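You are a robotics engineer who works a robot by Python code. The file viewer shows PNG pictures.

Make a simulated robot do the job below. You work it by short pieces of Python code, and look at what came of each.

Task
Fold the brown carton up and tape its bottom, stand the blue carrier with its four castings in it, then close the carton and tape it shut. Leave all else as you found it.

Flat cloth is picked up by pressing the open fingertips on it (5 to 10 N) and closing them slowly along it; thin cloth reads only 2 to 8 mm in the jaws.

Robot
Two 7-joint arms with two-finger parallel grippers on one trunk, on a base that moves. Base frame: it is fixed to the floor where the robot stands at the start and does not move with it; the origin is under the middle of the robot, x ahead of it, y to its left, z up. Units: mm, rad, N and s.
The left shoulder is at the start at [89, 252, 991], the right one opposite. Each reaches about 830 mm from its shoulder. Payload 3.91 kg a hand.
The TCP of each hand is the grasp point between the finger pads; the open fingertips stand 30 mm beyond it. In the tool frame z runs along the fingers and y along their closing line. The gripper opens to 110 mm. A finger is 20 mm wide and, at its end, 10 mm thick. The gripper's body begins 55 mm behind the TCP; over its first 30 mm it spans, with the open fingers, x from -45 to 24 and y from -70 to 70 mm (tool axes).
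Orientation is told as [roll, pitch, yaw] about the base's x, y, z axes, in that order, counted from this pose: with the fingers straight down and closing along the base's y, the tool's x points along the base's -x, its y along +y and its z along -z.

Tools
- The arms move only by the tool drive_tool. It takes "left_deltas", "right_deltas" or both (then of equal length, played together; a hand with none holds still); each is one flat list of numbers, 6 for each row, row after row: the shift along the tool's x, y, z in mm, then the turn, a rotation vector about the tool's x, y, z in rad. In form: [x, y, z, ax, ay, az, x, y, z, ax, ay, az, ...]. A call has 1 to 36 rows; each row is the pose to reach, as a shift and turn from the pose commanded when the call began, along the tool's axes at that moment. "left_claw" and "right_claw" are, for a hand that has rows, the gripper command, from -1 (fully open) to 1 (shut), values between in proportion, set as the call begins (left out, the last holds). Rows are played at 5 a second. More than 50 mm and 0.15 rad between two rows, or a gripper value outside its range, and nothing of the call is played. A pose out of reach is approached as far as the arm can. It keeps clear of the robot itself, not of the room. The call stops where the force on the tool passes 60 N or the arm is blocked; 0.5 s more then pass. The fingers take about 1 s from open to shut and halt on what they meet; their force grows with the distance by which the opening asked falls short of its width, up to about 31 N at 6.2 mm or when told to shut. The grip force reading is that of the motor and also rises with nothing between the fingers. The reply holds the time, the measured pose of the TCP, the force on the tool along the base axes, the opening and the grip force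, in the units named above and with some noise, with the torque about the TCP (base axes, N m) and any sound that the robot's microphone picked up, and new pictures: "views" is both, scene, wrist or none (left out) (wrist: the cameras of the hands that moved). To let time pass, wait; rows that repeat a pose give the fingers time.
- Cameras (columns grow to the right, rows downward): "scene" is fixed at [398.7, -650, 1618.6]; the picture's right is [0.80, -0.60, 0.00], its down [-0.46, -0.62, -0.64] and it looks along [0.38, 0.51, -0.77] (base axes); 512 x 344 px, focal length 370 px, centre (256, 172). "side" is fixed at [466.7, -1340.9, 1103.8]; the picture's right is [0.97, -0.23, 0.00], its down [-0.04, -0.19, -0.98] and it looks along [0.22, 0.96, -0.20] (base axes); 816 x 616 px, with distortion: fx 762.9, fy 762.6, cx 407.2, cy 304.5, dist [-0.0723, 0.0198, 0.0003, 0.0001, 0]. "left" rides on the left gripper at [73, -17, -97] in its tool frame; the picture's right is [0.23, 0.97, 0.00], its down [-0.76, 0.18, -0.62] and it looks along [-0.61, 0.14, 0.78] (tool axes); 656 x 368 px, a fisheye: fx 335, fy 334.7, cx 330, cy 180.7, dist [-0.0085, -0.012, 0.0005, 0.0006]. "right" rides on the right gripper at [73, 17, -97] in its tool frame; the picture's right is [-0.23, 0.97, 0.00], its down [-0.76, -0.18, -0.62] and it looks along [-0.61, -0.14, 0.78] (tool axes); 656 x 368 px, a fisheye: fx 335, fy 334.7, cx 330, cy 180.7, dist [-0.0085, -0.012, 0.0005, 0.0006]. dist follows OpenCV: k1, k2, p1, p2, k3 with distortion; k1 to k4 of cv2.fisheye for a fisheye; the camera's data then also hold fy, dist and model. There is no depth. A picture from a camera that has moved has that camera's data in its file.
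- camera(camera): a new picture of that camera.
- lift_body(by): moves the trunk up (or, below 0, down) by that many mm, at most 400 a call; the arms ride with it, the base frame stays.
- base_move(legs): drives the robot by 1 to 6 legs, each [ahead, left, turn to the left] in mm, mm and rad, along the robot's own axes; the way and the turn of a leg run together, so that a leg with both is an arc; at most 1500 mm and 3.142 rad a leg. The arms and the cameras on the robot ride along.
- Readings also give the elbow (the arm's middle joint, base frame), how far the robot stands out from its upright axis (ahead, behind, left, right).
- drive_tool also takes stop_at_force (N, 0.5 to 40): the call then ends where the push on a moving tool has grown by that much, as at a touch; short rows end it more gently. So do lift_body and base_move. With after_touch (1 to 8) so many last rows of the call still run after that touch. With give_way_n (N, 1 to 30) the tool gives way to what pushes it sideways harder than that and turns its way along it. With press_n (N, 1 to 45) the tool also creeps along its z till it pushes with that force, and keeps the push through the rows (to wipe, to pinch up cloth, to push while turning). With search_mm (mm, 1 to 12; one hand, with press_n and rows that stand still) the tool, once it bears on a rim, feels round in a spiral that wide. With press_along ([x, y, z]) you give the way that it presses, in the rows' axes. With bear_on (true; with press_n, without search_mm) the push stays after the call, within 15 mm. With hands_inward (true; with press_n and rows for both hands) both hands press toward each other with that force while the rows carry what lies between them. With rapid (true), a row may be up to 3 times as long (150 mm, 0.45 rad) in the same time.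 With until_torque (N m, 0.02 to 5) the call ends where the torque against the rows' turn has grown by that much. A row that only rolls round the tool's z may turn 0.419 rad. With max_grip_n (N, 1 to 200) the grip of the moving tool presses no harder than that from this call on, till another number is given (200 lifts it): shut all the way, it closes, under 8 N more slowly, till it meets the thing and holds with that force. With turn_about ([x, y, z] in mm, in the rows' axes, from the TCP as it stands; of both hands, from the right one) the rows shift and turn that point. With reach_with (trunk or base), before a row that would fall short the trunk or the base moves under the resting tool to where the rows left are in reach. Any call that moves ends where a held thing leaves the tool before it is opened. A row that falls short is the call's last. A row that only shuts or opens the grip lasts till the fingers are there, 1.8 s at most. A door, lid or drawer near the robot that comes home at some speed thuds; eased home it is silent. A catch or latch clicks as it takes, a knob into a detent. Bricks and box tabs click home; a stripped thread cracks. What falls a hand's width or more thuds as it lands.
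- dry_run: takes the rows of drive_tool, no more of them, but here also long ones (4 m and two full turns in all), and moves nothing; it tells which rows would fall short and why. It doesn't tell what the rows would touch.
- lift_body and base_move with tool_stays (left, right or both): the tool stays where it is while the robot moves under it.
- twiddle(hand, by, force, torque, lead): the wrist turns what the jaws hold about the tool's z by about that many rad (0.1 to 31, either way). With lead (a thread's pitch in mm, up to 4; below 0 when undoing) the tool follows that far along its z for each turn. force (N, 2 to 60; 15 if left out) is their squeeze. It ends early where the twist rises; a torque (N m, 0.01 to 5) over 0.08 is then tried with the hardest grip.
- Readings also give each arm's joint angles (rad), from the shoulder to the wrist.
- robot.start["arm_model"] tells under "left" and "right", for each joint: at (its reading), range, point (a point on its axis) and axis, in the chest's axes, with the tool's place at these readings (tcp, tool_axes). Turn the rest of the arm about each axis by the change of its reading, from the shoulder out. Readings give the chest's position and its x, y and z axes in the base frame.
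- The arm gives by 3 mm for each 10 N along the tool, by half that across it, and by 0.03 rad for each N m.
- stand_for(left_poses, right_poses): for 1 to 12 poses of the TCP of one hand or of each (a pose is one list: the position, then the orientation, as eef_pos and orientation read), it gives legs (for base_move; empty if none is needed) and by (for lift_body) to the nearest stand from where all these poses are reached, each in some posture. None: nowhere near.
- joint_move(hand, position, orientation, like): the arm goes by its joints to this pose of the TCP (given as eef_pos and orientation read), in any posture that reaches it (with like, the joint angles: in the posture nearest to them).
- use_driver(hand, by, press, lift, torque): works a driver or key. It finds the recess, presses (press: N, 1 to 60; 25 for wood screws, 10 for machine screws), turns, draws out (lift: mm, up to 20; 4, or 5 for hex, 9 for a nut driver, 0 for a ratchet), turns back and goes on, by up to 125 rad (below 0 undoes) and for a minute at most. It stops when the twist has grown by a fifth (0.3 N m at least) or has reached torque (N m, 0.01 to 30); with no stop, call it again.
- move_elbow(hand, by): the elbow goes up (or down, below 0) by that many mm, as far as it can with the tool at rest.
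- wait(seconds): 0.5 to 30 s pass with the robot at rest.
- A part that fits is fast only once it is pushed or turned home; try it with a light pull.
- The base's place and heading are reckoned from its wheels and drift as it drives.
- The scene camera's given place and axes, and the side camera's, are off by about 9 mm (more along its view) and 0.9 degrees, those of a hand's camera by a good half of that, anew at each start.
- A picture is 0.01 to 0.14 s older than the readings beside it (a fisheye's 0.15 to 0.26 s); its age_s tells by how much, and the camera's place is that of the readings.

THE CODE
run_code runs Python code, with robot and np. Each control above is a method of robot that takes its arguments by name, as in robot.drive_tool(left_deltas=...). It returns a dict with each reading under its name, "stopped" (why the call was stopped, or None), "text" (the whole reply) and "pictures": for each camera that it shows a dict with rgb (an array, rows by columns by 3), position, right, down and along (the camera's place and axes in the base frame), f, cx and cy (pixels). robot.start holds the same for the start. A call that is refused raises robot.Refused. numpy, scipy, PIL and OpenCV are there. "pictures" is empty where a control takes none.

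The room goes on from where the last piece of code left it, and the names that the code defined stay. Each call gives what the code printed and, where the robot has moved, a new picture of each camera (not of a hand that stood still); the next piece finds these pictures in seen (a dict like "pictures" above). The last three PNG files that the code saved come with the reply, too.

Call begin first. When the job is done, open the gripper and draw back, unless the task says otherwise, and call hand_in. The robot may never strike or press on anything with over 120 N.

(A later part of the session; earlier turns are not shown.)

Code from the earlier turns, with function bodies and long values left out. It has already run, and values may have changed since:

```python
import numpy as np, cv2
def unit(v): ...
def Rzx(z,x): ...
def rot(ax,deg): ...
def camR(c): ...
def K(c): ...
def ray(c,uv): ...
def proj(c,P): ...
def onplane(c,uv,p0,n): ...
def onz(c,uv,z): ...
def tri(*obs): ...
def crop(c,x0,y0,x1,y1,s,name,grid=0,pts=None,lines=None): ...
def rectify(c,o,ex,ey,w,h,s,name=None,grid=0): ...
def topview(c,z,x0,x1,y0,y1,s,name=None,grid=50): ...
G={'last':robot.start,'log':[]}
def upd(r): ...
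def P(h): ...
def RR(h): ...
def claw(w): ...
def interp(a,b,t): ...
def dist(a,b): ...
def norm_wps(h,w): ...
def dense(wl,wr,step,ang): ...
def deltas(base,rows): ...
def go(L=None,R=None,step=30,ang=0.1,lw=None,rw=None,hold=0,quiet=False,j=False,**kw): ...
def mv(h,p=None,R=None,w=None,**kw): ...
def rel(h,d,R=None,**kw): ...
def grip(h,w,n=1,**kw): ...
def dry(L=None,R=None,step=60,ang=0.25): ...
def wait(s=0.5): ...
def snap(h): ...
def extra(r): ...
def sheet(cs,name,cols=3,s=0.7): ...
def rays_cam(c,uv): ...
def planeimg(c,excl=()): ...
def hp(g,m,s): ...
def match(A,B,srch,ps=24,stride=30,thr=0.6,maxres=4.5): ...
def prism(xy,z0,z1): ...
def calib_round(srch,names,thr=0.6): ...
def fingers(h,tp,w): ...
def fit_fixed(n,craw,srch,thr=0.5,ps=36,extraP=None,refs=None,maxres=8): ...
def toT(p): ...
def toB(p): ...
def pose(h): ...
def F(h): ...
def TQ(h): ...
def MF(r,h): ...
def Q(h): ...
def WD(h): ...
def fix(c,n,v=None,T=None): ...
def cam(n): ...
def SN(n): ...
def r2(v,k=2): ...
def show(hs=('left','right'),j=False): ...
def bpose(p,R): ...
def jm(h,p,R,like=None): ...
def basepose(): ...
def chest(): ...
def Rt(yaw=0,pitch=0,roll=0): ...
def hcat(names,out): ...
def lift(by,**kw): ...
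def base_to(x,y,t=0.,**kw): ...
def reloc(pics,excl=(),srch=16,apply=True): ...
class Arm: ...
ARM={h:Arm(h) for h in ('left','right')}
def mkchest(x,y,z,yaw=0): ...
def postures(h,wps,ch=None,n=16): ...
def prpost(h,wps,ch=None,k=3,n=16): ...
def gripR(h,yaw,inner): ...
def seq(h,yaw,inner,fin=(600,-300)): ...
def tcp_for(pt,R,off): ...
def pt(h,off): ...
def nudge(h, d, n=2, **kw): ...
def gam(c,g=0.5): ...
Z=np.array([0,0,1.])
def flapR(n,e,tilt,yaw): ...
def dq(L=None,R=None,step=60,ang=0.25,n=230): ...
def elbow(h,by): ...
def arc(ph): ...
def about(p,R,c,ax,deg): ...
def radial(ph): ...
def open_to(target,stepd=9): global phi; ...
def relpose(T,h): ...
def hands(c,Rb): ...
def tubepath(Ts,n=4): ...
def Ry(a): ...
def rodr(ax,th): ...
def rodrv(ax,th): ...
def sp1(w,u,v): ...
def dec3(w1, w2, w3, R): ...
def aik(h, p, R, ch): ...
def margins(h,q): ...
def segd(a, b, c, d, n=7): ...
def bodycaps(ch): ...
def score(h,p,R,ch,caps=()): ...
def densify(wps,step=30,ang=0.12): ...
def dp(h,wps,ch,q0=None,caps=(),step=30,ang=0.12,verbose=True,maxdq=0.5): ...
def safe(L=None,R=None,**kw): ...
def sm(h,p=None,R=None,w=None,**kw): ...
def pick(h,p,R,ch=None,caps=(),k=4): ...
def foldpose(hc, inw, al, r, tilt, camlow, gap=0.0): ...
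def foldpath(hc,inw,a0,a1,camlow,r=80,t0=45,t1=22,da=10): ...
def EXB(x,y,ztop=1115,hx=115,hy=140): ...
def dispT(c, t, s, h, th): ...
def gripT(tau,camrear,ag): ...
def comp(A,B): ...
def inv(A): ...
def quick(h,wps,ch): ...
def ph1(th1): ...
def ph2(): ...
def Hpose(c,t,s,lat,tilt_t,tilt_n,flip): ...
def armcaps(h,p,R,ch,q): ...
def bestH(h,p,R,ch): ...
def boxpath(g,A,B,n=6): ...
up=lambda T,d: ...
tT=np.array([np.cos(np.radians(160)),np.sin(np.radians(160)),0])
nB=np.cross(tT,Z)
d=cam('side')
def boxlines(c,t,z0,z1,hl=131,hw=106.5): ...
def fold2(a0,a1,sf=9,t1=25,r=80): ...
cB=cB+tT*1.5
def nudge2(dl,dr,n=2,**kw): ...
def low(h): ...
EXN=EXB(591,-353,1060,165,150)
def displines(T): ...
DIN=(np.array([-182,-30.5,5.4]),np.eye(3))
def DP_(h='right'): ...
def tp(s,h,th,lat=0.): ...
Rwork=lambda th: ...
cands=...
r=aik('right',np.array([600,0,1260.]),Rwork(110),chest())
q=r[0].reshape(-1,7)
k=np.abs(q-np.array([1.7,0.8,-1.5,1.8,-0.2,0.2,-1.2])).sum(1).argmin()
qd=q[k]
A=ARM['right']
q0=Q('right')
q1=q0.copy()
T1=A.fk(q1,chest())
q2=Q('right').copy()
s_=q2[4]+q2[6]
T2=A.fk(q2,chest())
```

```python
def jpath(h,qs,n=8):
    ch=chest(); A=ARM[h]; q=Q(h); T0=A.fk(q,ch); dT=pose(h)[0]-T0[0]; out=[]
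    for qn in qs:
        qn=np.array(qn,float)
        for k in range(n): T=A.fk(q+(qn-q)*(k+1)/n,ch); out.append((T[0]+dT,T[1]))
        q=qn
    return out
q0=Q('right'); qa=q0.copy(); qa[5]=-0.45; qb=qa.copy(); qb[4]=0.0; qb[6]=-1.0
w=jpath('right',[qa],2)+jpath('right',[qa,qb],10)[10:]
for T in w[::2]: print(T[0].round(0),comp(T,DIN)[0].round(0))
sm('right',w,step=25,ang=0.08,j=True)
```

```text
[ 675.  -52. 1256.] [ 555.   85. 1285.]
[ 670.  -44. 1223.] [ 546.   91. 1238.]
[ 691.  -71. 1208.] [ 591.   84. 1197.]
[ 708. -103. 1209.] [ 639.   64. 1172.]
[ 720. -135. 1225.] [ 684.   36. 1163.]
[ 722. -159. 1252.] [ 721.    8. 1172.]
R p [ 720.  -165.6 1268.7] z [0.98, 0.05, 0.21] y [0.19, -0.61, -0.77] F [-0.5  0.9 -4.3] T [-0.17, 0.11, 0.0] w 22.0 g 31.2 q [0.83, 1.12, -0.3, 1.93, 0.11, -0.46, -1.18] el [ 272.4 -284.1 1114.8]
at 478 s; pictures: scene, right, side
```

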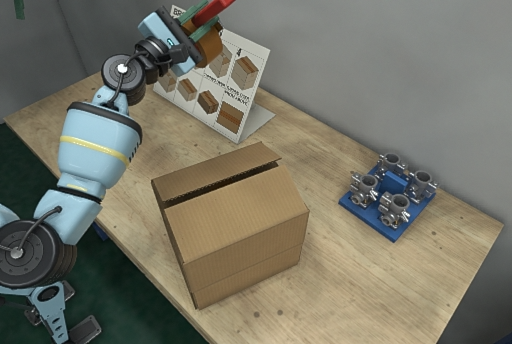

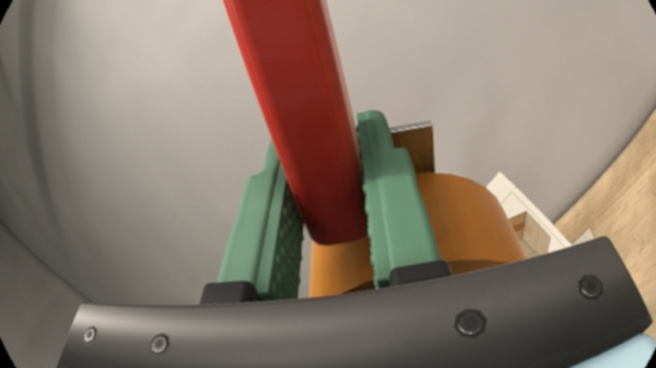

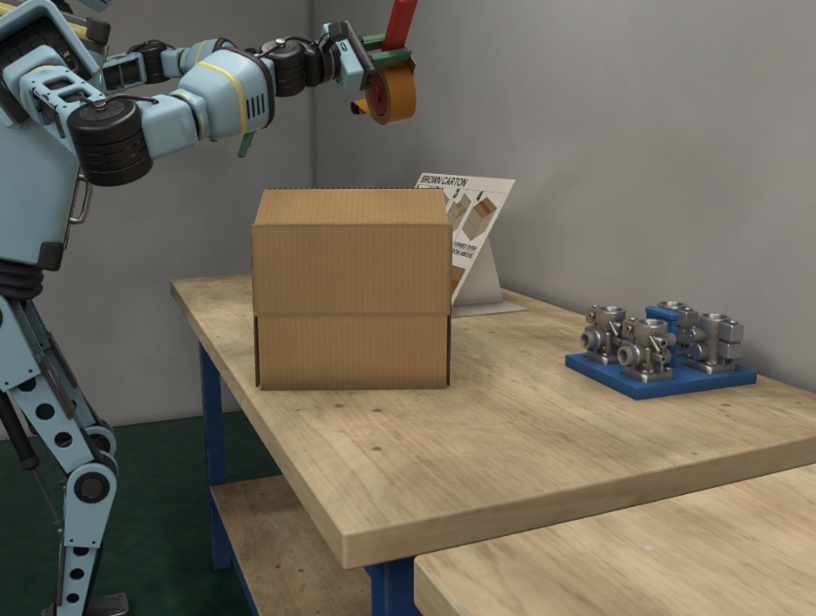

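```python
qa=Q('right').copy(); qa[5]=0.45
r=aik('right',np.array([690,-30,1295.]),Rwork(105),chest()); q=r[0].reshape(-1,7); k=np.abs(q-np.array([1.6,1.0,-1.2,1.6,-0.1,0.7,-1.3])).sum(1).argmin(); qd=q[k]; print(r2(qd))
w=jpath('right',[qa,qd],5); print(np.array([comp(T,DIN)[0] for T in w]).round(0).tolist())
r=sm('right',w+[(np.array([690,-30,1295.]),Rwork(105))],step=25,ang=0.08,j=True); print('roller',DP_()[0])
if r:
    base_to(140,-295,0); wait(0.5)
    reloc([cam('left'),cam('right')],EXN,srch=22); show(j=True); print(basepose())
    d=cam('side'); s=cam('scene')
    crop(d,230,0,520,240,4,'a.png',lines=displines(DP_()))
```

```text
[1.74, 1.12, -1.22, 1.48, -0.27, 0.92, -0.99]
[[710.0, 25.0, 1194.0], [679.0, 49.0, 1203.0], [644.0, 69.0, 1208.0], [607.0, 82.0, 1209.0], [568.0, 90.0, 1206.0], [580.0, 89.0, 1190.0], [591.0, 81.0, 1172.0], [602.0, 64.0, 1154.0], [612.0, 38.0, 1138.0], [620.0, 1.0, 1127.0]]
R p [ 690.1  -32.  1295.2] z [0.34, 0.94, -0.0] y [0.91, -0.33, -0.25] F [-0.3 -1.2 -3.6] T [-0.05, 0.05, -0.03] w 22.0 g 31.3 q [1.5, 1.06, -0.86, 1.48, -0.51, 0.98, -0.84] el [ 342.1 -269.  1185.1]
roller [ 620.7   -2.2 1126.7]
base [128.523, -290.078, -0.003] out [593.0, 280.0, 552.0, 603.0]
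reloc n 104 inl 0.61 shift [ 5.6 -0.4] yaw deg 0.08 at [ 904.8 -148.8] spread [177.5 141.1]
L p [ 562.   -60.9 1128.7] z [-0.37, -0.21, -0.91] y [0.79, 0.45, -0.42] F [ 0.1 -0.  -0.5] T [-0.03, 0.0, 0.06] w 80.0 g 0.0 q [2.28, 0.82, -1.96, 1.7, 2.28, -1.58, -0.25] el [ 398.8  181.8 1324.7]
R p [ 690.4 -583.8 1295.3] z [0.33, 0.94, -0.0] y [0.91, -0.33, -0.25] F [-0.5 -0.1 -3.7] T [-0.06, 0.02, -0.01] w 22.0 g 30.7 q [1.49, 1.06, -0.86, 1.47, -0.51, 0.98, -0.84] el [ 346.7 -820.6 1186.1]
(np.float64(134.3294788156962), np.float64(-291.81023380469617), np.float64(-0.0018176559115256619))
at 490 s; pictures: scene, right, left, side, a.png
```

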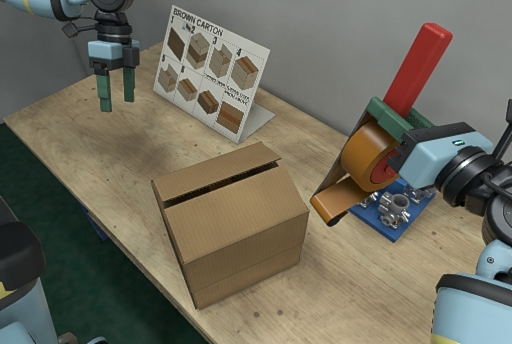

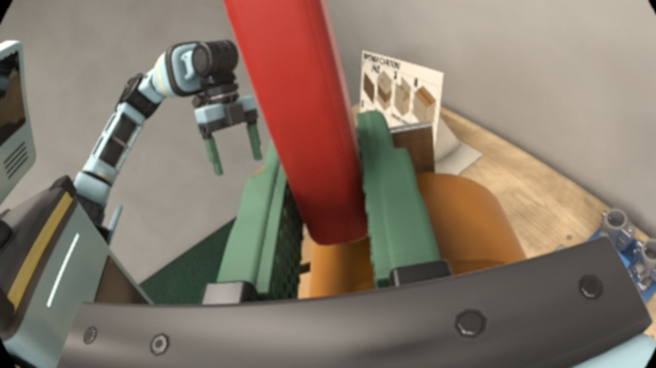

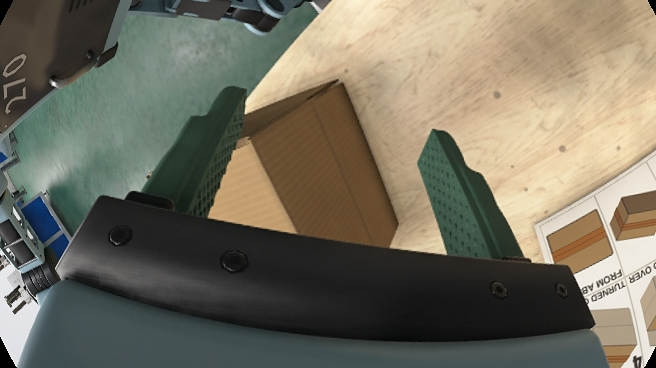

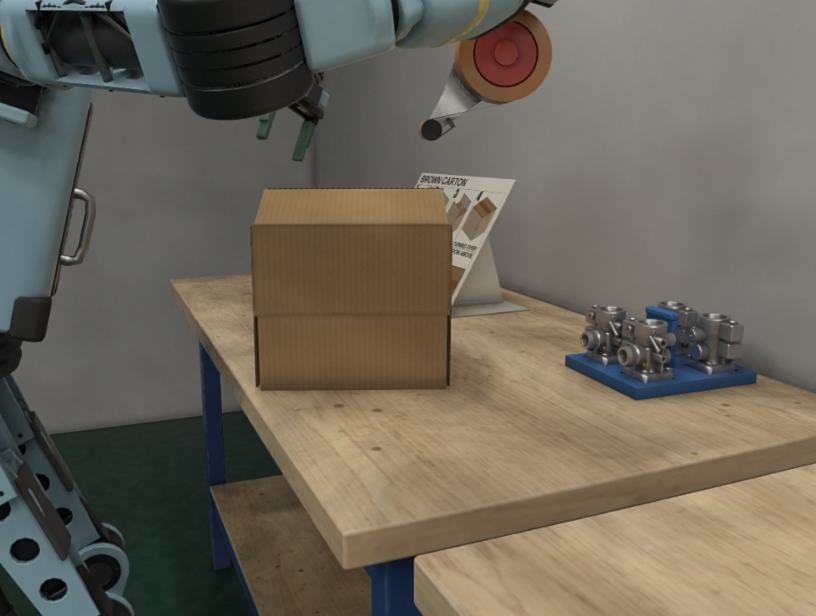

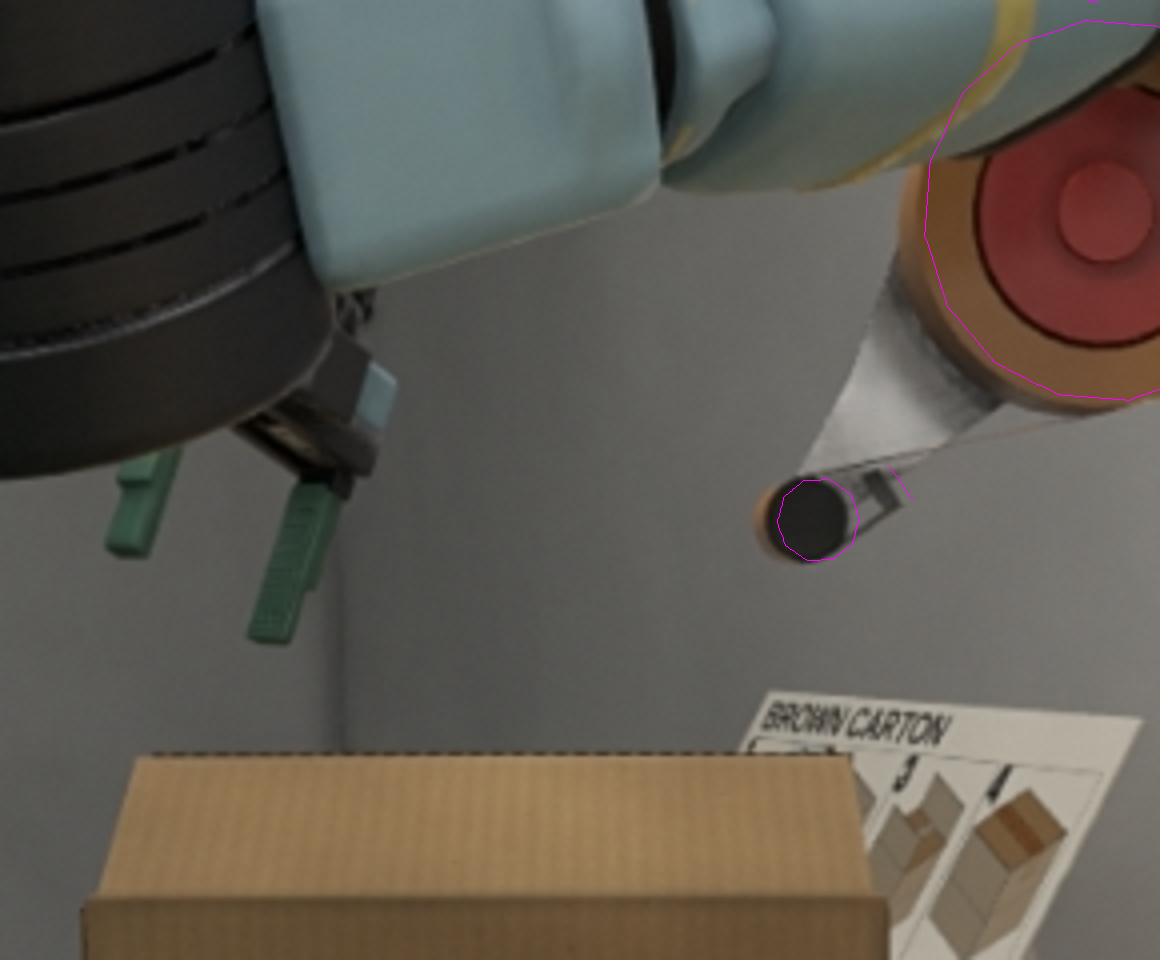

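```python
base_to(168,-290,0); wait(0.5); reloc([cam('left')],EXN,srch=10)
Hp=Hpose(cB,tT,68,0,15,0,1)
r=sm('left',[up(Hp,110),up(Hp,60)],w=50,j=True)
wait(0.5); c=cam('left'); crop(c,0,0,656,300,2,'a.png',lines=boxlines(cB,tT,1007,1007)+[(cB-tT*127+Z*43.5+nB*k,cB+tT*127+Z*43.5+nB*k) for k in (-11,11)])
print(dq(R=[tp(-200,130,110),tp(-175,-55,122),tp(-144,-55,122),tp(-140,10,120),tp(-100,12,98),tp(10,12,92)]))
```

```text
base [171.212, -291.981, -0.002] out [592.0, 280.0, 552.0, 603.0]
reloc n 53 inl 1.0 shift [-0.8  0.7] yaw deg 0.34 at [728.8  11.6] spread [78.8 88.4]
L p [ 520.  -328.5 1098.5] z [0.24, -0.09, -0.97] y [0.34, 0.94, -0.0] F [0.1 0.6 1.2] T [0.02, 0.02, 0.0] w 50.3 g 0.1 q [2.59, 0.05, -2.05, 2.04, 1.88, -0.89, 1.44] el [ 454.1  -51.2 1445.9]
[16 rows] every row is in reach
at 495 s; pictures: scene, right, left, side, a.png
```

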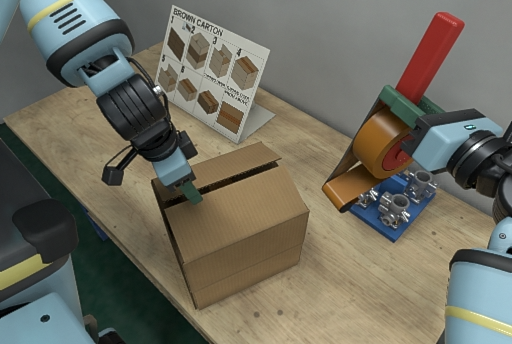

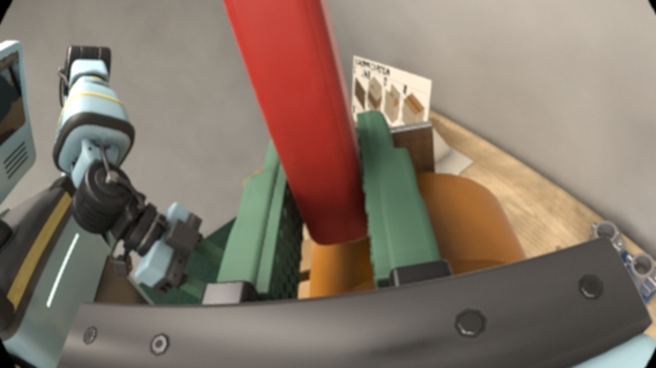

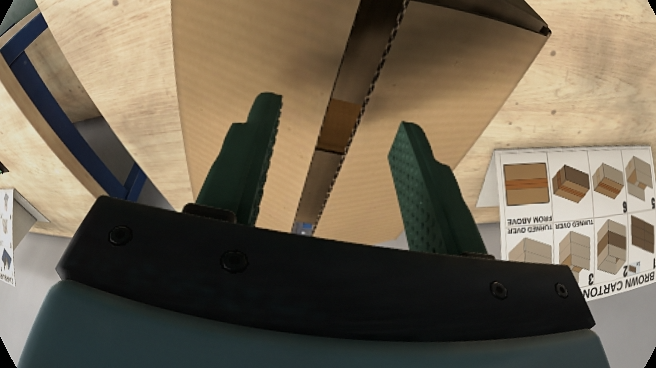

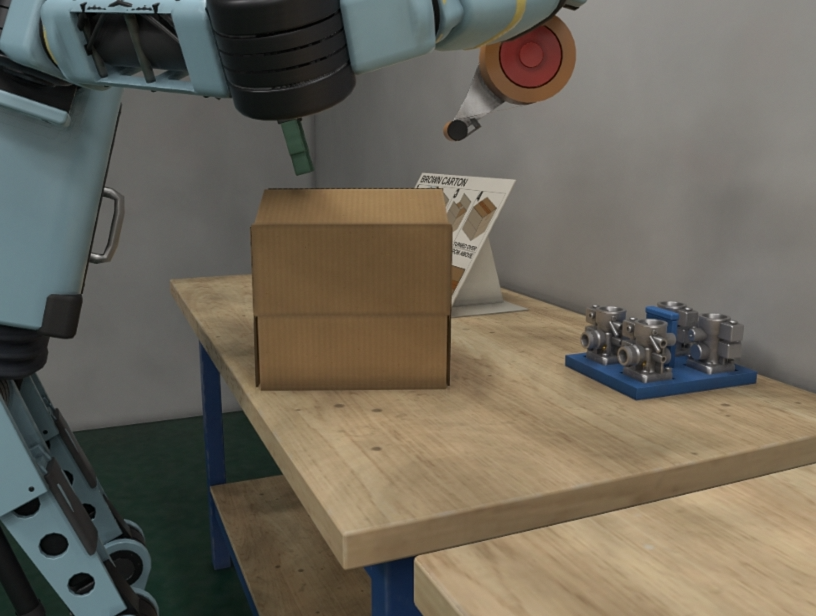

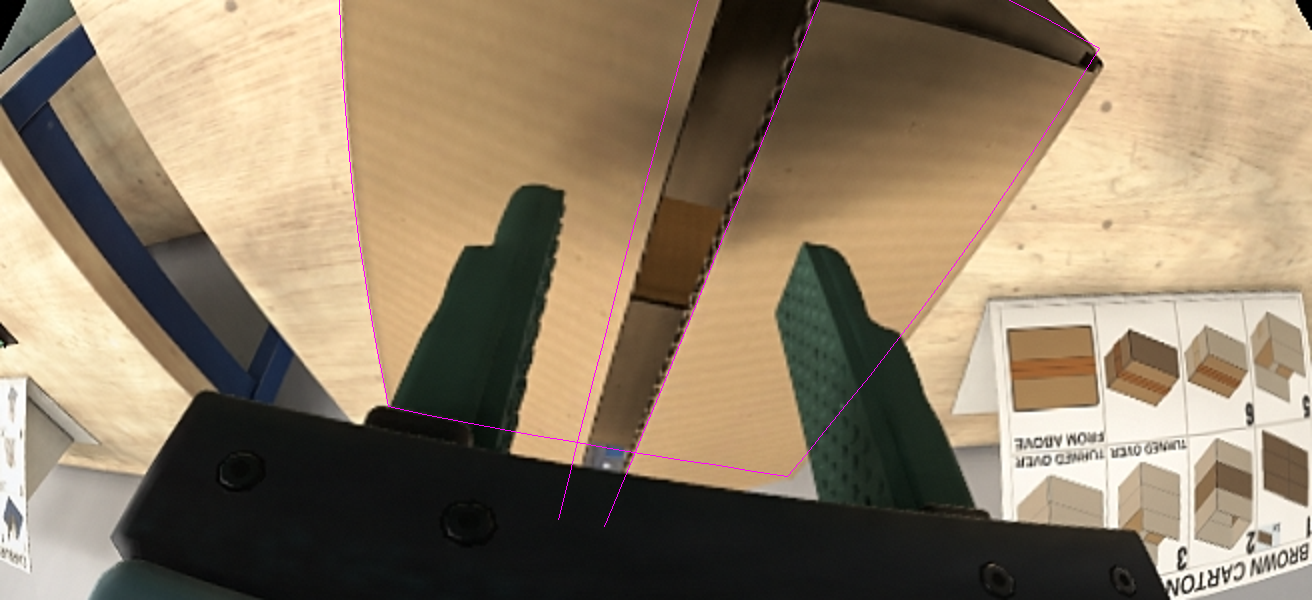

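```python
cB=cB+nB*1.5; Hp=Hpose(cB,tT,68,0,15,0,1)
sm('left',*up(Hp,6),step=5,stop_at_force=16,quiet=True)
def press_to(h,f,d=(0,0,-1),stepmm=1.5,nmax=10):
    d=unit(d)
    for k in range(nmax):
        r=wait(0.5); cur=-MF(r,h)@d
        if cur>f-1.5: break
        nudge(h,d*min(stepmm,max(0.6,(f-cur)*0.3)))
    print(h,'presses',MF(r,h),'at',P(h))
press_to('left',20,stepmm=2); print(low('left'))
sm('right',[tp(-205,125,110),tp(-185,-20,120),tp(-162,-56,122)],step=20,j=True)
sm('right',*tp(-158,-56,122),hold=2,quiet=True); r=wait(1); F0=MF(r,'right'); T0_=TQ('right'); print(F0,r2(T0_),DP_()[0]-cB)
d=cam('side'); s=cam('scene'); crop(d,400,130,600,330,4,'t1.png',lines=displines(DP_())); crop(s,230,110,430,290,4,'t2.png',lines=boxlines(cB,tT,1008,885)); hcat(['t1.png','t2.png'],'a.png')
```

```text
left presses [-0.9  1.1 20.8] at [ 521.  -323.6 1040.3]
1008.7212247585004
R p [ 856.7 -455.1 1093. ] z [0.35, 0.94, 0.0] y [0.8, -0.29, -0.53] F [-0.2 -0.3 -4. ] T [-0.05, -0.07, 0.01] w 22.0 g 30.7 q [1.37, 0.48, -0.95, 0.82, -0.56, 1.0, -1.02] el [ 484.8 -675.9 1109.8]
[ 0.   0.2 -4.1] [-0.04, -0.09, 0.0] [146.6 -53.5 -56.7]
at 516 s; pictures: scene, right, left, side, a.png
```

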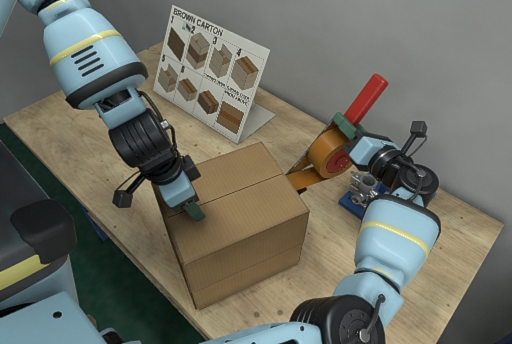

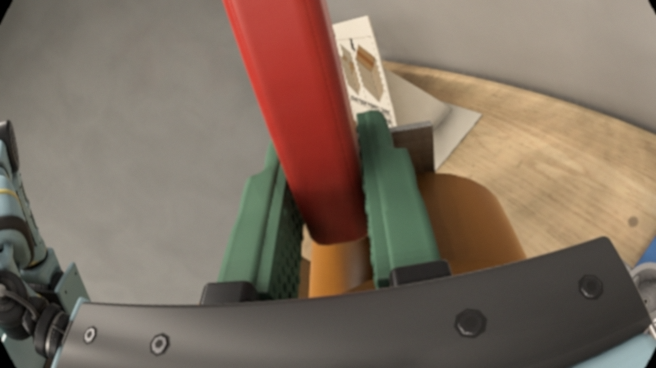

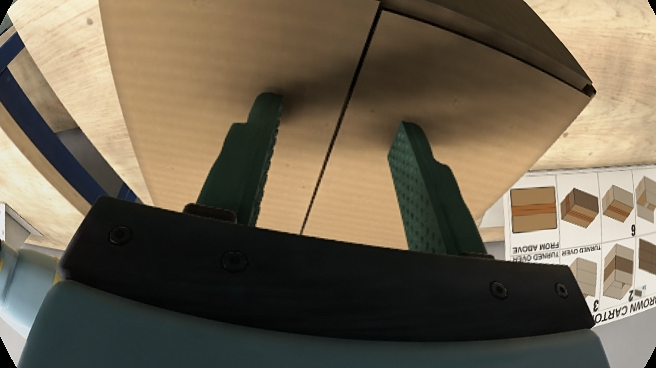

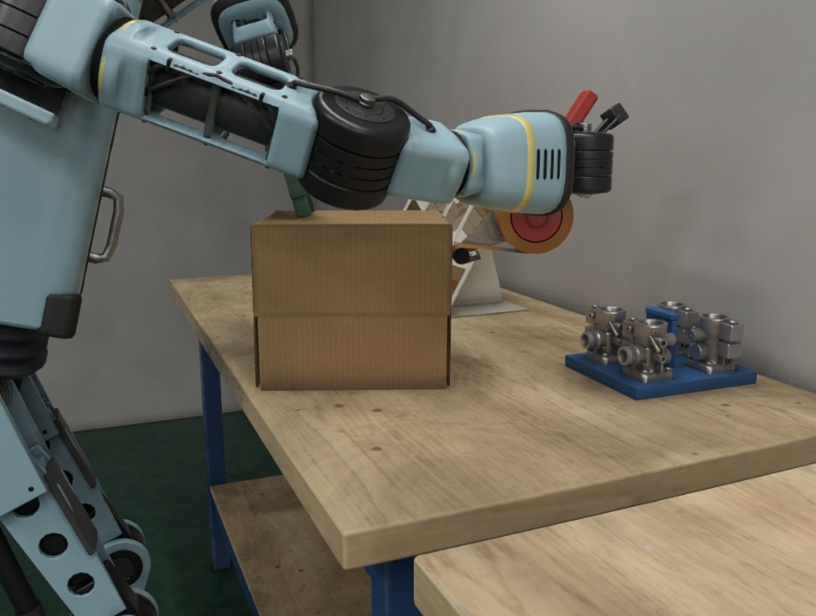

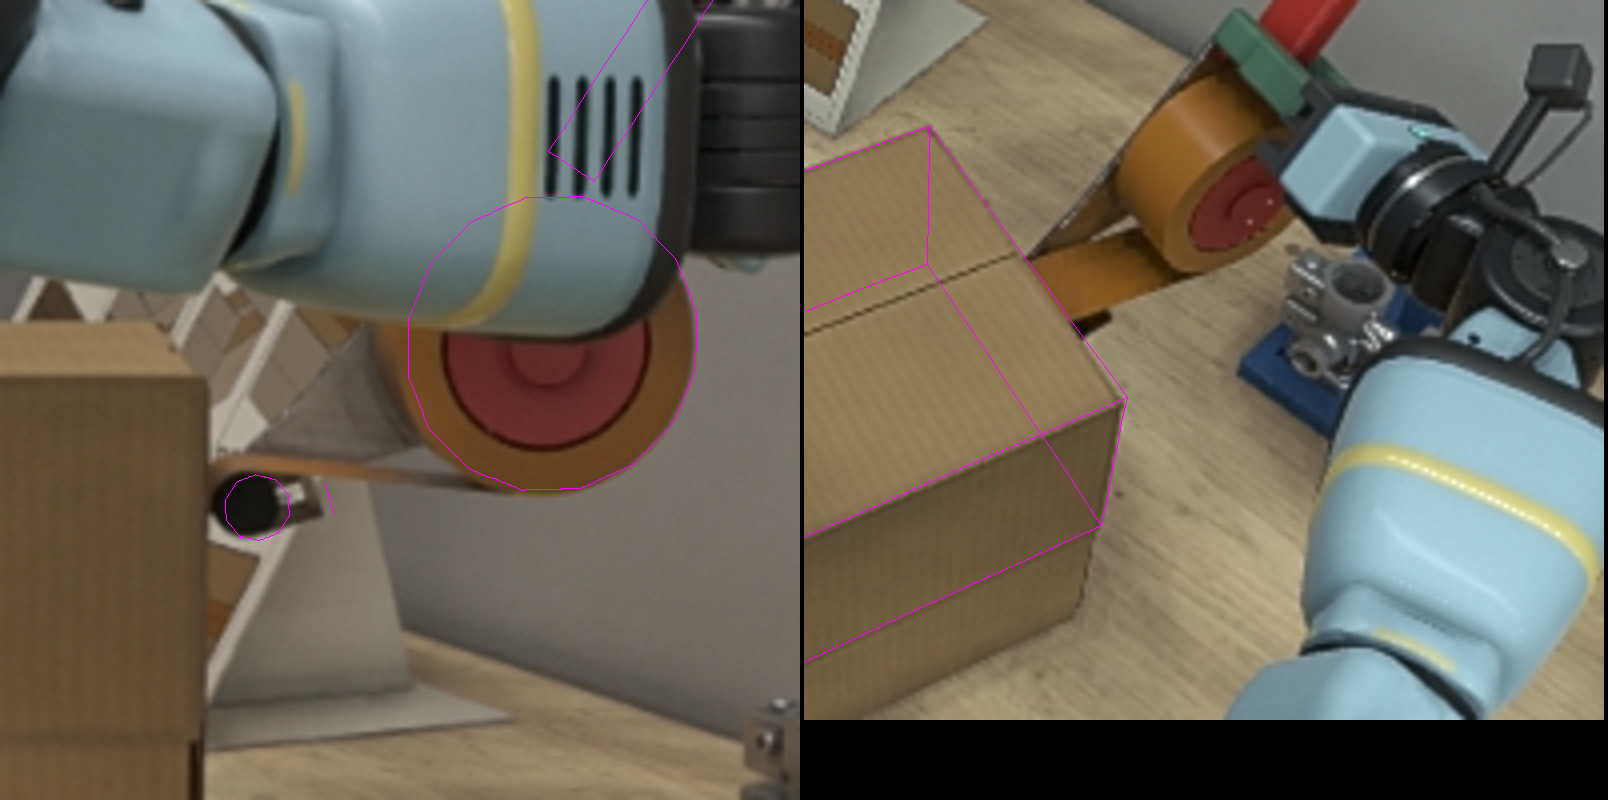

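```python
def displines2(T):
    f=lambda a,b,n:T[0]+T[1]@np.array([a,b,n],float); L=displines(T)
    def circ(a,b,r,n,k=16): q=[f(a+r*np.cos(x),b+r*np.sin(x),n) for x in np.linspace(0,2*np.pi,k+1)]; return list(zip(q[:-1],q[1:]))
    L+=circ(106.2,58.3,53.5,24)+[(f(10,-7,n),f(62,89,n)) for n in (-24,24)]
    return L
crop(s,255,115,375,215,10,'a.png',lines=displines2(DP_())+[(cB-tT*131,cB),(cB-tT*131,cB-tT*131-Z*56)])
T=DP_(); print((T[0]-cB)@tT,(T[0]-cB)@nB,r2(T[1][:,2]),r2(nB))
```

```text
-156.05353613650692 -0.08853359205527099 [0.34, 0.94, -0.0] [0.34, 0.94, -0.0]
at 516 s; pictures: a.png
```

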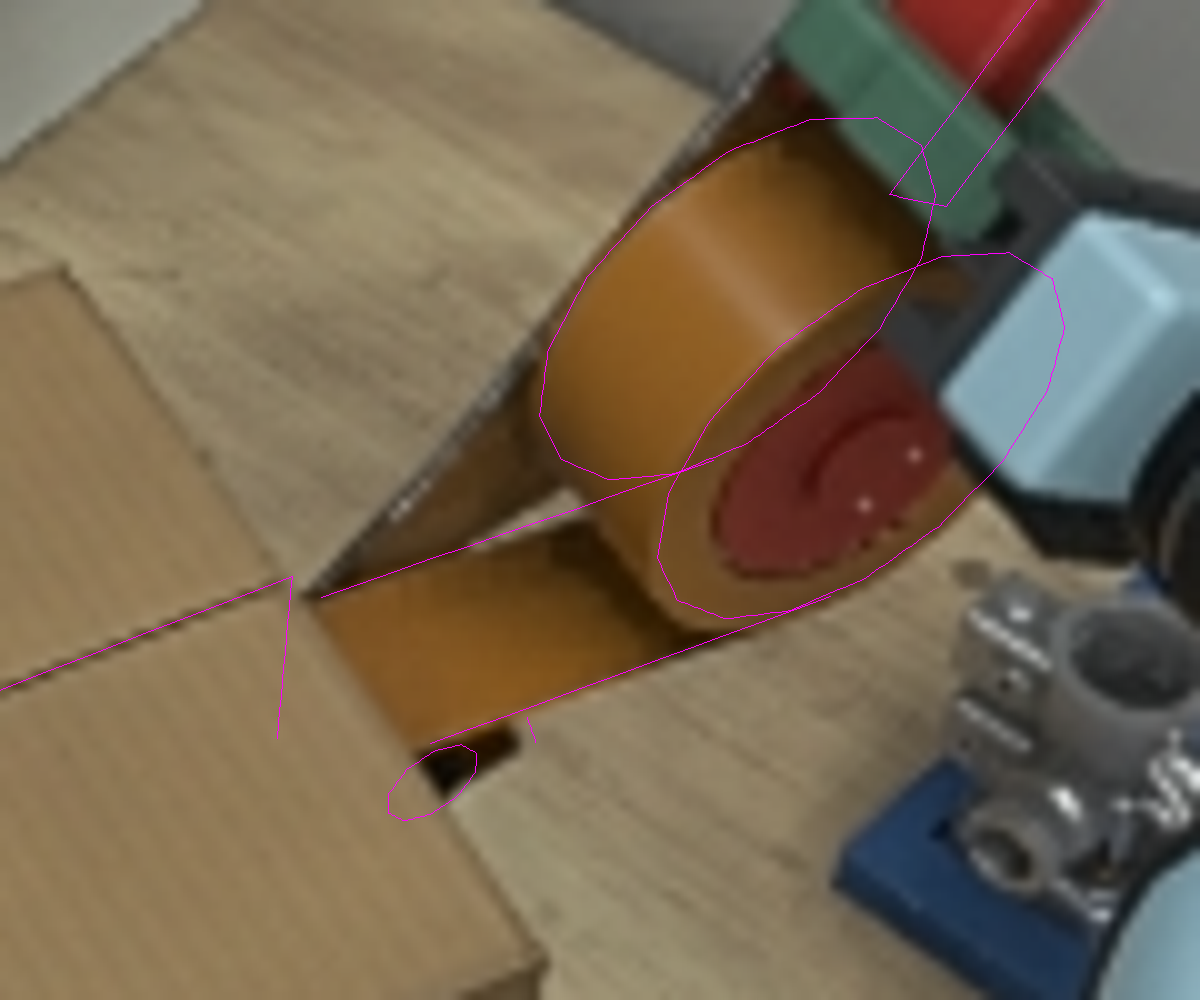

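```python
WD_=np.array([0,0,-4.1])
def dstat(r=None,tag=''):
    r=r or wait(0.6); T=DP_(); q=T[0]-cB; f=MF(r,'right')-WD_; fl=MF(r,'left')
    th=np.degrees(np.arctan2(T[1][2,0],T[1][:,0]@tT))
    print(tag,'s %.1f lat %.1f h %.1f th %.1f'%(q@tT,q@nB,q[2],th),'F(t,n,z)',np.array([f@tT,f@nB,f[2]]),'Tn %.2f'%(TQ('right')@nB),'w',WD('right'),'| H',np.array([fl@tT,fl@nB,fl[2]]))
    return np.array([f@tT,f@nB,f[2]])
sm('right',*tp(-149,-56,122),step=2,stop_at_force=3,quiet=True); dstat()
for k in range(12):
    nudge('right',tT*1.5); f=dstat()
    if f[0]<-4.5: break
```

```text
s -150.9 lat 1.0 h -55.9 th 121.8 F(t,n,z) [-0.9  0.1  0.2] Tn -0.20 w 22.0 | H [ 2.   0.2 19.9]
 s -149.3 lat 1.6 h -57.5 th 121.4 F(t,n,z) [-3.2 -0.2  0.3] Tn -0.42 w 22.0 | H [ 1.9  0.3 20. ]
 s -149.4 lat 1.5 h -57.5 th 121.4 F(t,n,z) [-3.2  0.2  0.4] Tn -0.43 w 22.0 | H [ 2.5  0.3 19.9]
  >> heard: rip
 s -150.0 lat 0.7 h -57.3 th 121.0 F(t,n,z) [-4.5 -0.1  0.8] Tn -0.64 w 22.0 | H [ 2.5  0.2 20.2]
at 521 s; pictures: scene, right, side
```

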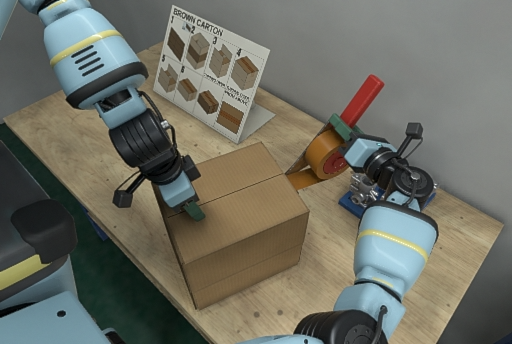

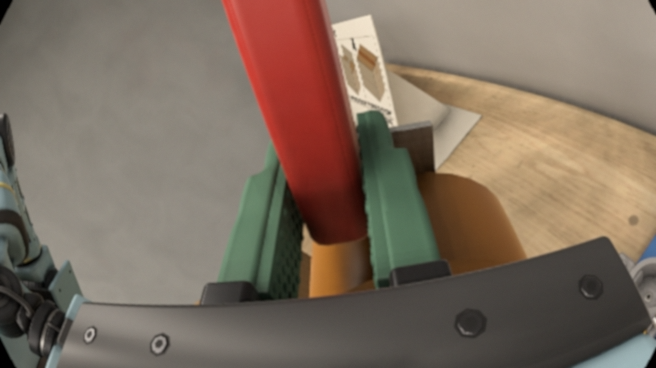

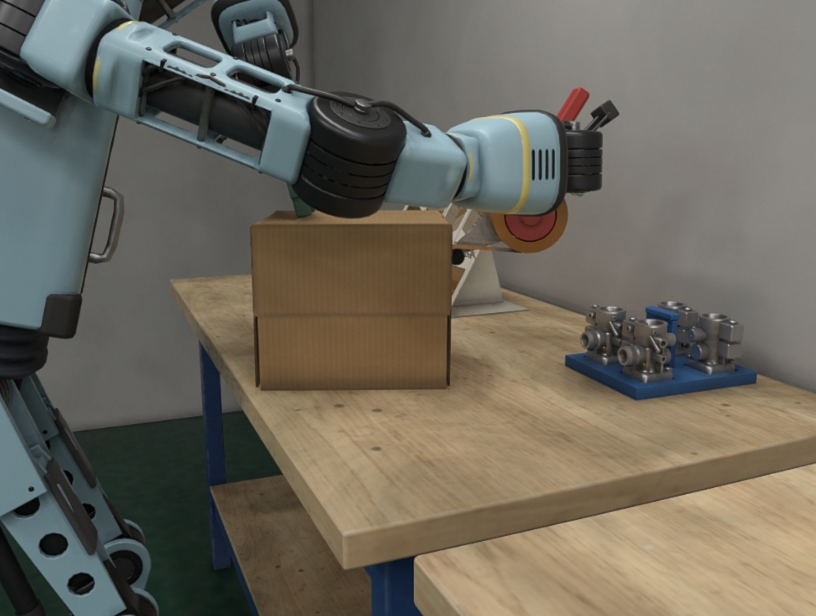

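```python
d1=cam('side'); crop(d,430,215,510,305,9,'t1.png'); crop(d1,430,215,510,305,9,'t2.png'); hcat(['t1.png','t2.png'],'a.png')
```

```text
at 521 s; pictures: a.png
```

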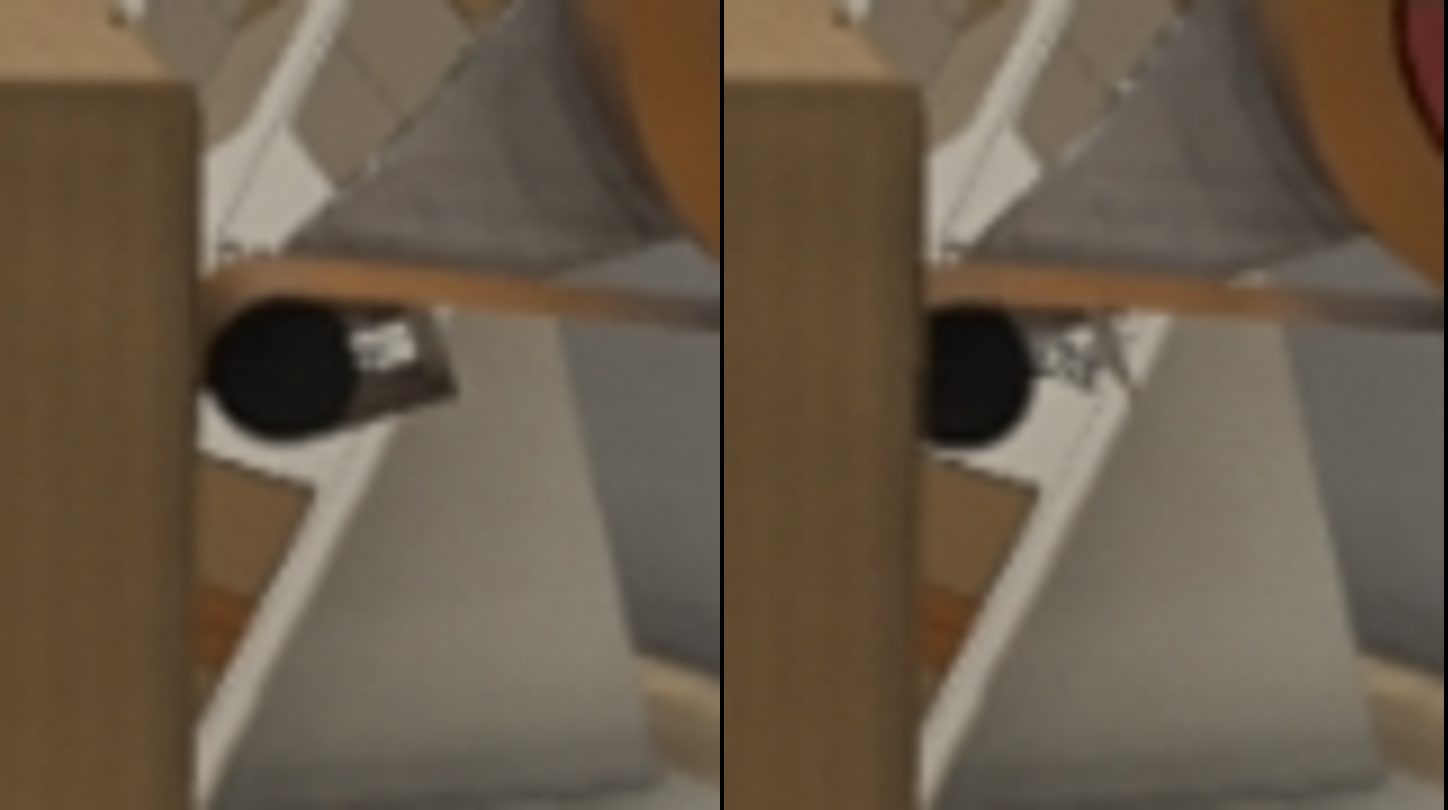

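```python
for k in range(4):
    nudge('right',Z*3,2); f=dstat()
    if abs(f[2])>7 or WD('right')>23.5: break
d1=cam('side'); crop(d1,430,205,510,295,8,'a.png',lines=displines(DP_())[:10])
```

```text
s -150.5 lat 0.7 h -54.8 th 121.0 F(t,n,z) [-4.  -0.1 -0.4] Tn -0.67 w 22.0 | H [ 2.5  0.3 20.2]
 s -148.6 lat 0.9 h -52.6 th 121.2 F(t,n,z) [-3.5 -0.3 -0. ] Tn -0.52 w 22.0 | H [ 2.1 -0.  20.1]
 s -149.2 lat 1.1 h -48.5 th 121.2 F(t,n,z) [-4.  -0.3  0.3] Tn -0.59 w 22.0 | H [ 2.2  0.2 20.2]
 s -149.1 lat 1.0 h -46.3 th 121.2 F(t,n,z) [-3.9 -0.4 -0.5] Tn -0.63 w 22.0 | H [ 2.4  0.2 20.2]
at 527 s; pictures: scene, right, side, a.png
```

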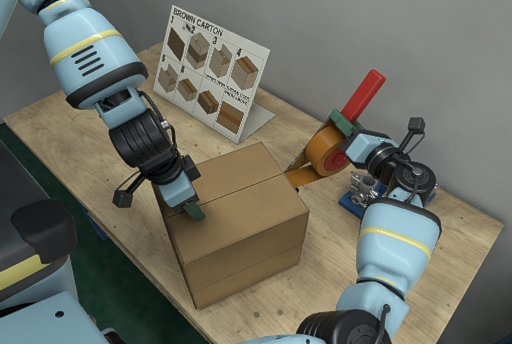

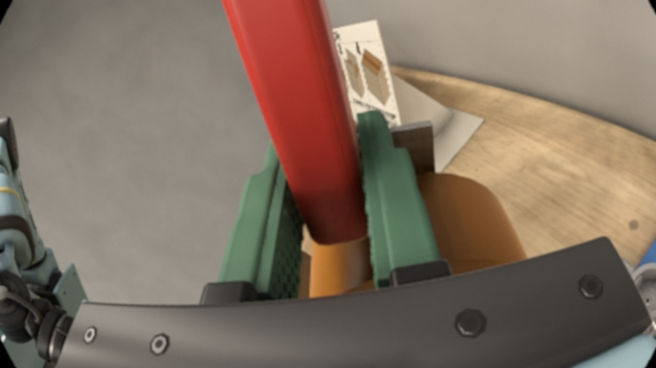

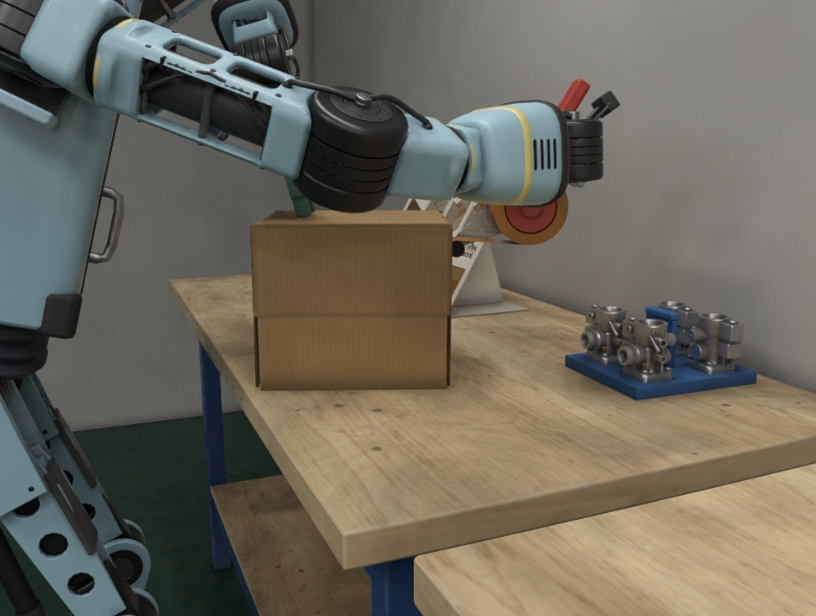

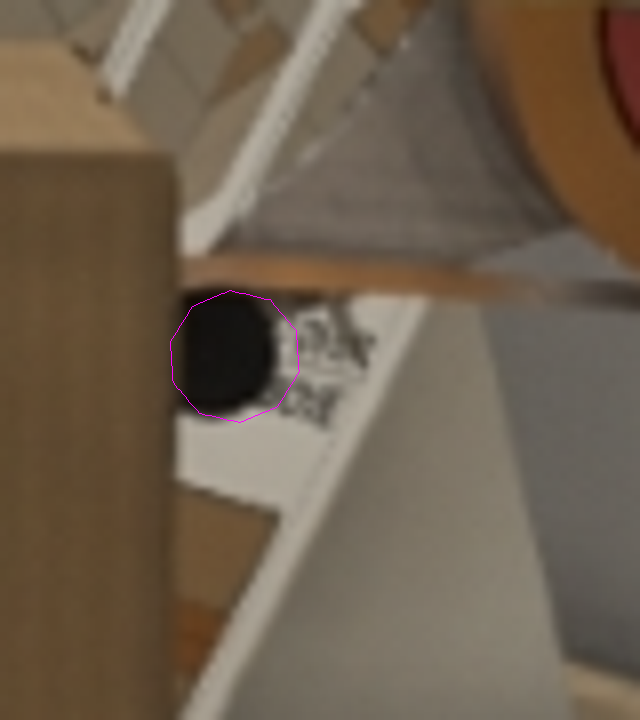

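```python
f=dstat()
for k in range(8):
    nudge('right',Z*5+tT*np.clip((5+f[0])*0.7,-2,2),2); f=dstat()
    if abs(f[2])>7 or WD('right')>23.5 or (DP_()[0]-cB)[2]>-8: break
d1=cam('side'); crop(d1,430,185,510,295,7,'a.png',lines=displines(DP_())[:10])
```

```text
s -149.1 lat 1.1 h -46.3 th 121.2 F(t,n,z) [-4.  -0.1 -0.2] Tn -0.62 w 22.0 | H [ 2.5 -0.2 20.2]
 s -149.4 lat 1.1 h -40.8 th 121.0 F(t,n,z) [-4.2 -0.4  0.2] Tn -0.67 w 22.0 | H [ 3.   0.5 20.3]
  >> heard: rip
 s -149.3 lat 0.5 h -36.5 th 120.7 F(t,n,z) [-4.4 -0.2 -0.2] Tn -0.76 w 22.0 | H [ 2.3  0.1 20.4]
 s -149.3 lat 0.6 h -32.3 th 120.9 F(t,n,z) [-4.8 -0.2 -0.2] Tn -0.75 w 22.0 | H [ 2.5  0.6 20.8]
 s -149.2 lat 1.1 h -26.3 th 120.9 F(t,n,z) [-4.8  0.4 -0.4] Tn -0.78 w 22.0 | H [ 2.6  0.3 20.1]
 s -149.4 lat -0.2 h -22.3 th 120.4 F(t,n,z) [-5.1  0.2 -0.7] Tn -0.87 w 22.0 | H [ 2.4  0.6 20.6]
  >> heard: rip
 s -148.0 lat 0.3 h -15.6 th 120.8 F(t,n,z) [-5.8 -0.4  0.5] Tn -0.76 w 22.0 | H [ 2.7  0.2 20.5]
 s -148.4 lat 0.4 h -11.6 th 120.9 F(t,n,z) [-4.1  0.1 -0.4] Tn -0.68 w 22.0 | H [ 3.  -0.1 20.5]
 s -148.6 lat 0.5 h -6.2 th 120.8 F(t,n,z) [-4.7 -0.5 -0.5] Tn -0.73 w 22.0 | H [ 2.4  0.5 20.6]
at 538 s; pictures: scene, right, side, a.png
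```

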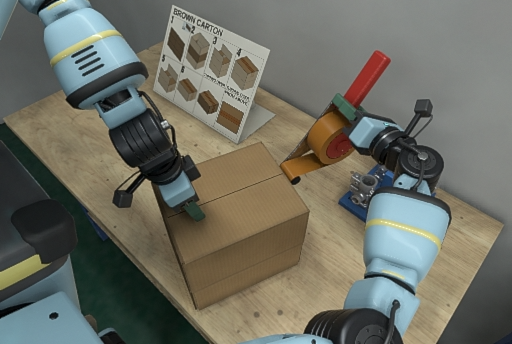

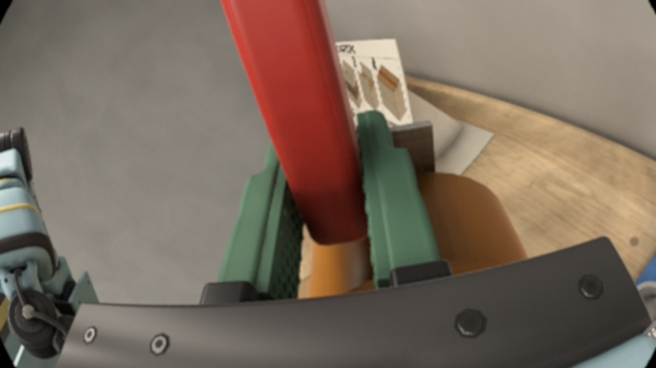

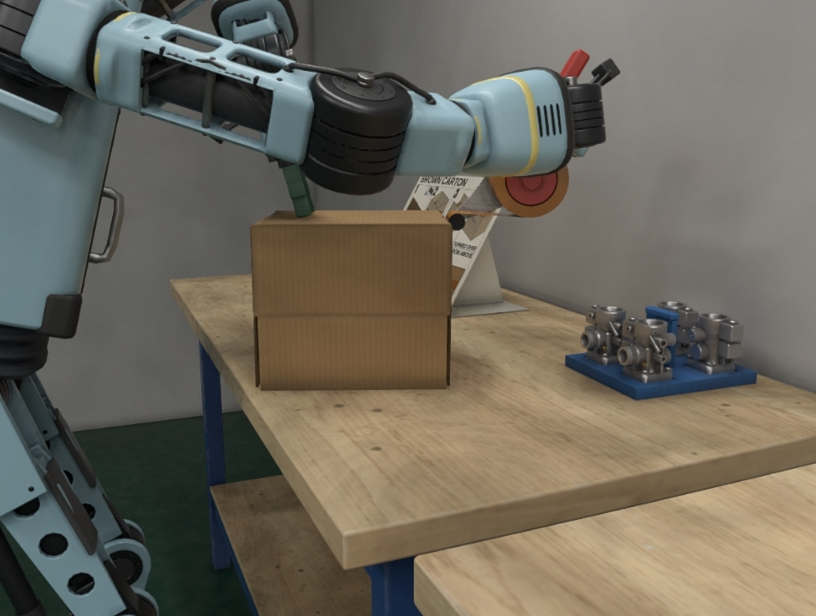

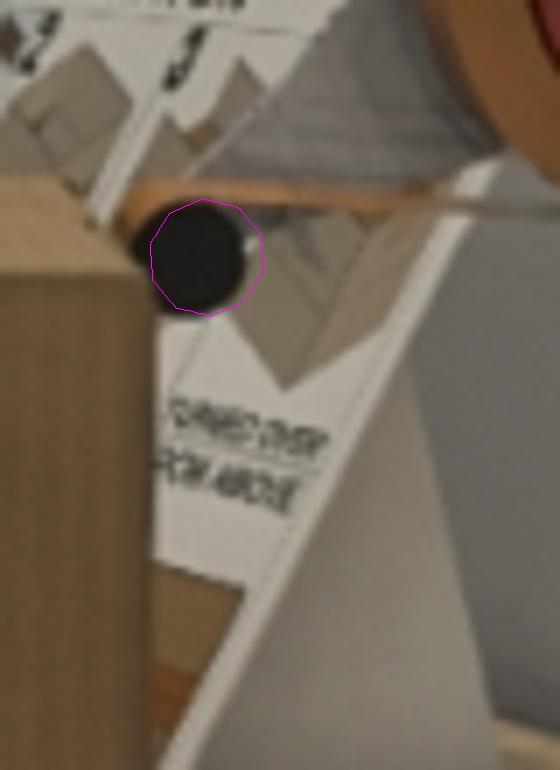

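```python
def contour(until,N=5.,ds=3.,nmax=14):
    f=dstat(); 
    for k in range(nmax):
        v=np.array([f[0],f[2]]); m=np.linalg.norm(v)
        if m>1.5: G['nrm2']=v/m
        nn=G['nrm2']; tg=np.array([nn[1],-nn[0]])
        d=tg*ds*(1 if m>1.5 else 0.3)-nn*np.clip((N-m)*0.6,-2,2)
        nudge('right',tT*d[0]+Z*d[1],1); f=dstat()
        if until(f) or m>12 or WD('right')>23.5: break
contour(lambda f:(DP_()[0]-cB)@tT>-126)
d1=cam('side'); s=cam('scene'); crop(d1,410,165,510,265,7,'t1.png'); crop(s,245,125,345,215,7,'t2.png'); hcat(['t1.png','t2.png'],'a.png')
```

```text
s -148.6 lat 0.6 h -6.2 th 120.8 F(t,n,z) [-4.8 -0.2  0. ] Tn -0.72 w 22.0 | H [ 2.8  0.3 20.4]
 s -148.0 lat 1.2 h -0.6 th 121.3 F(t,n,z) [-4.2  0.   1.1] Tn -0.51 w 22.0 | H [ 2.4  0.3 20.2]
  >> heard: rip
 s -142.1 lat 1.3 h 4.4 th 122.3 F(t,n,z) [-1.1  0.3  1.6] Tn 0.03 w 22.0 | H [ 1.6  0.3 20.3]
 s -142.2 lat 1.8 h 3.4 th 121.8 F(t,n,z) [-6.2  0.3  6.5] Tn -0.12 w 22.0 | H [ 2.2  0.8 20.9]
 s -141.7 lat 1.1 h 5.8 th 121.3 F(t,n,z) [-4.4 -0.1  2.2] Tn -0.42 w 22.0 | H [ 2.4 -0.1 19.3]
 s -137.9 lat 1.5 h 8.7 th 122.1 F(t,n,z) [-1.7  0.1  2.1] Tn -0.03 w 22.0 | H [ 1.9  0.3 19.4]
 s -132.5 lat 0.3 h 12.0 th 122.4 F(t,n,z) [0.  0.1 1.7] Tn 0.17 w 22.0 | H [ 1.8 -0.3 19.4]
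 s -129.0 lat 1.0 h 11.0 th 122.8 F(t,n,z) [-0.2 -0.2  4.6] Tn 0.39 w 22.0 | H [ 1.3 -0.  19.7]
 s -126.4 lat 1.8 h 9.6 th 123.0 F(t,n,z) [-0.2  0.2  4.6] Tn 0.43 w 22.0 | H [ 1.  -0.  19.3]
 s -121.9 lat 1.1 h 8.8 th 123.0 F(t,n,z) [-0.5  0.1  5. ] Tn 0.51 w 22.0 | H [ 1.3  0.1 19.5]
at 549 s; pictures: scene, right, side, a.png
```

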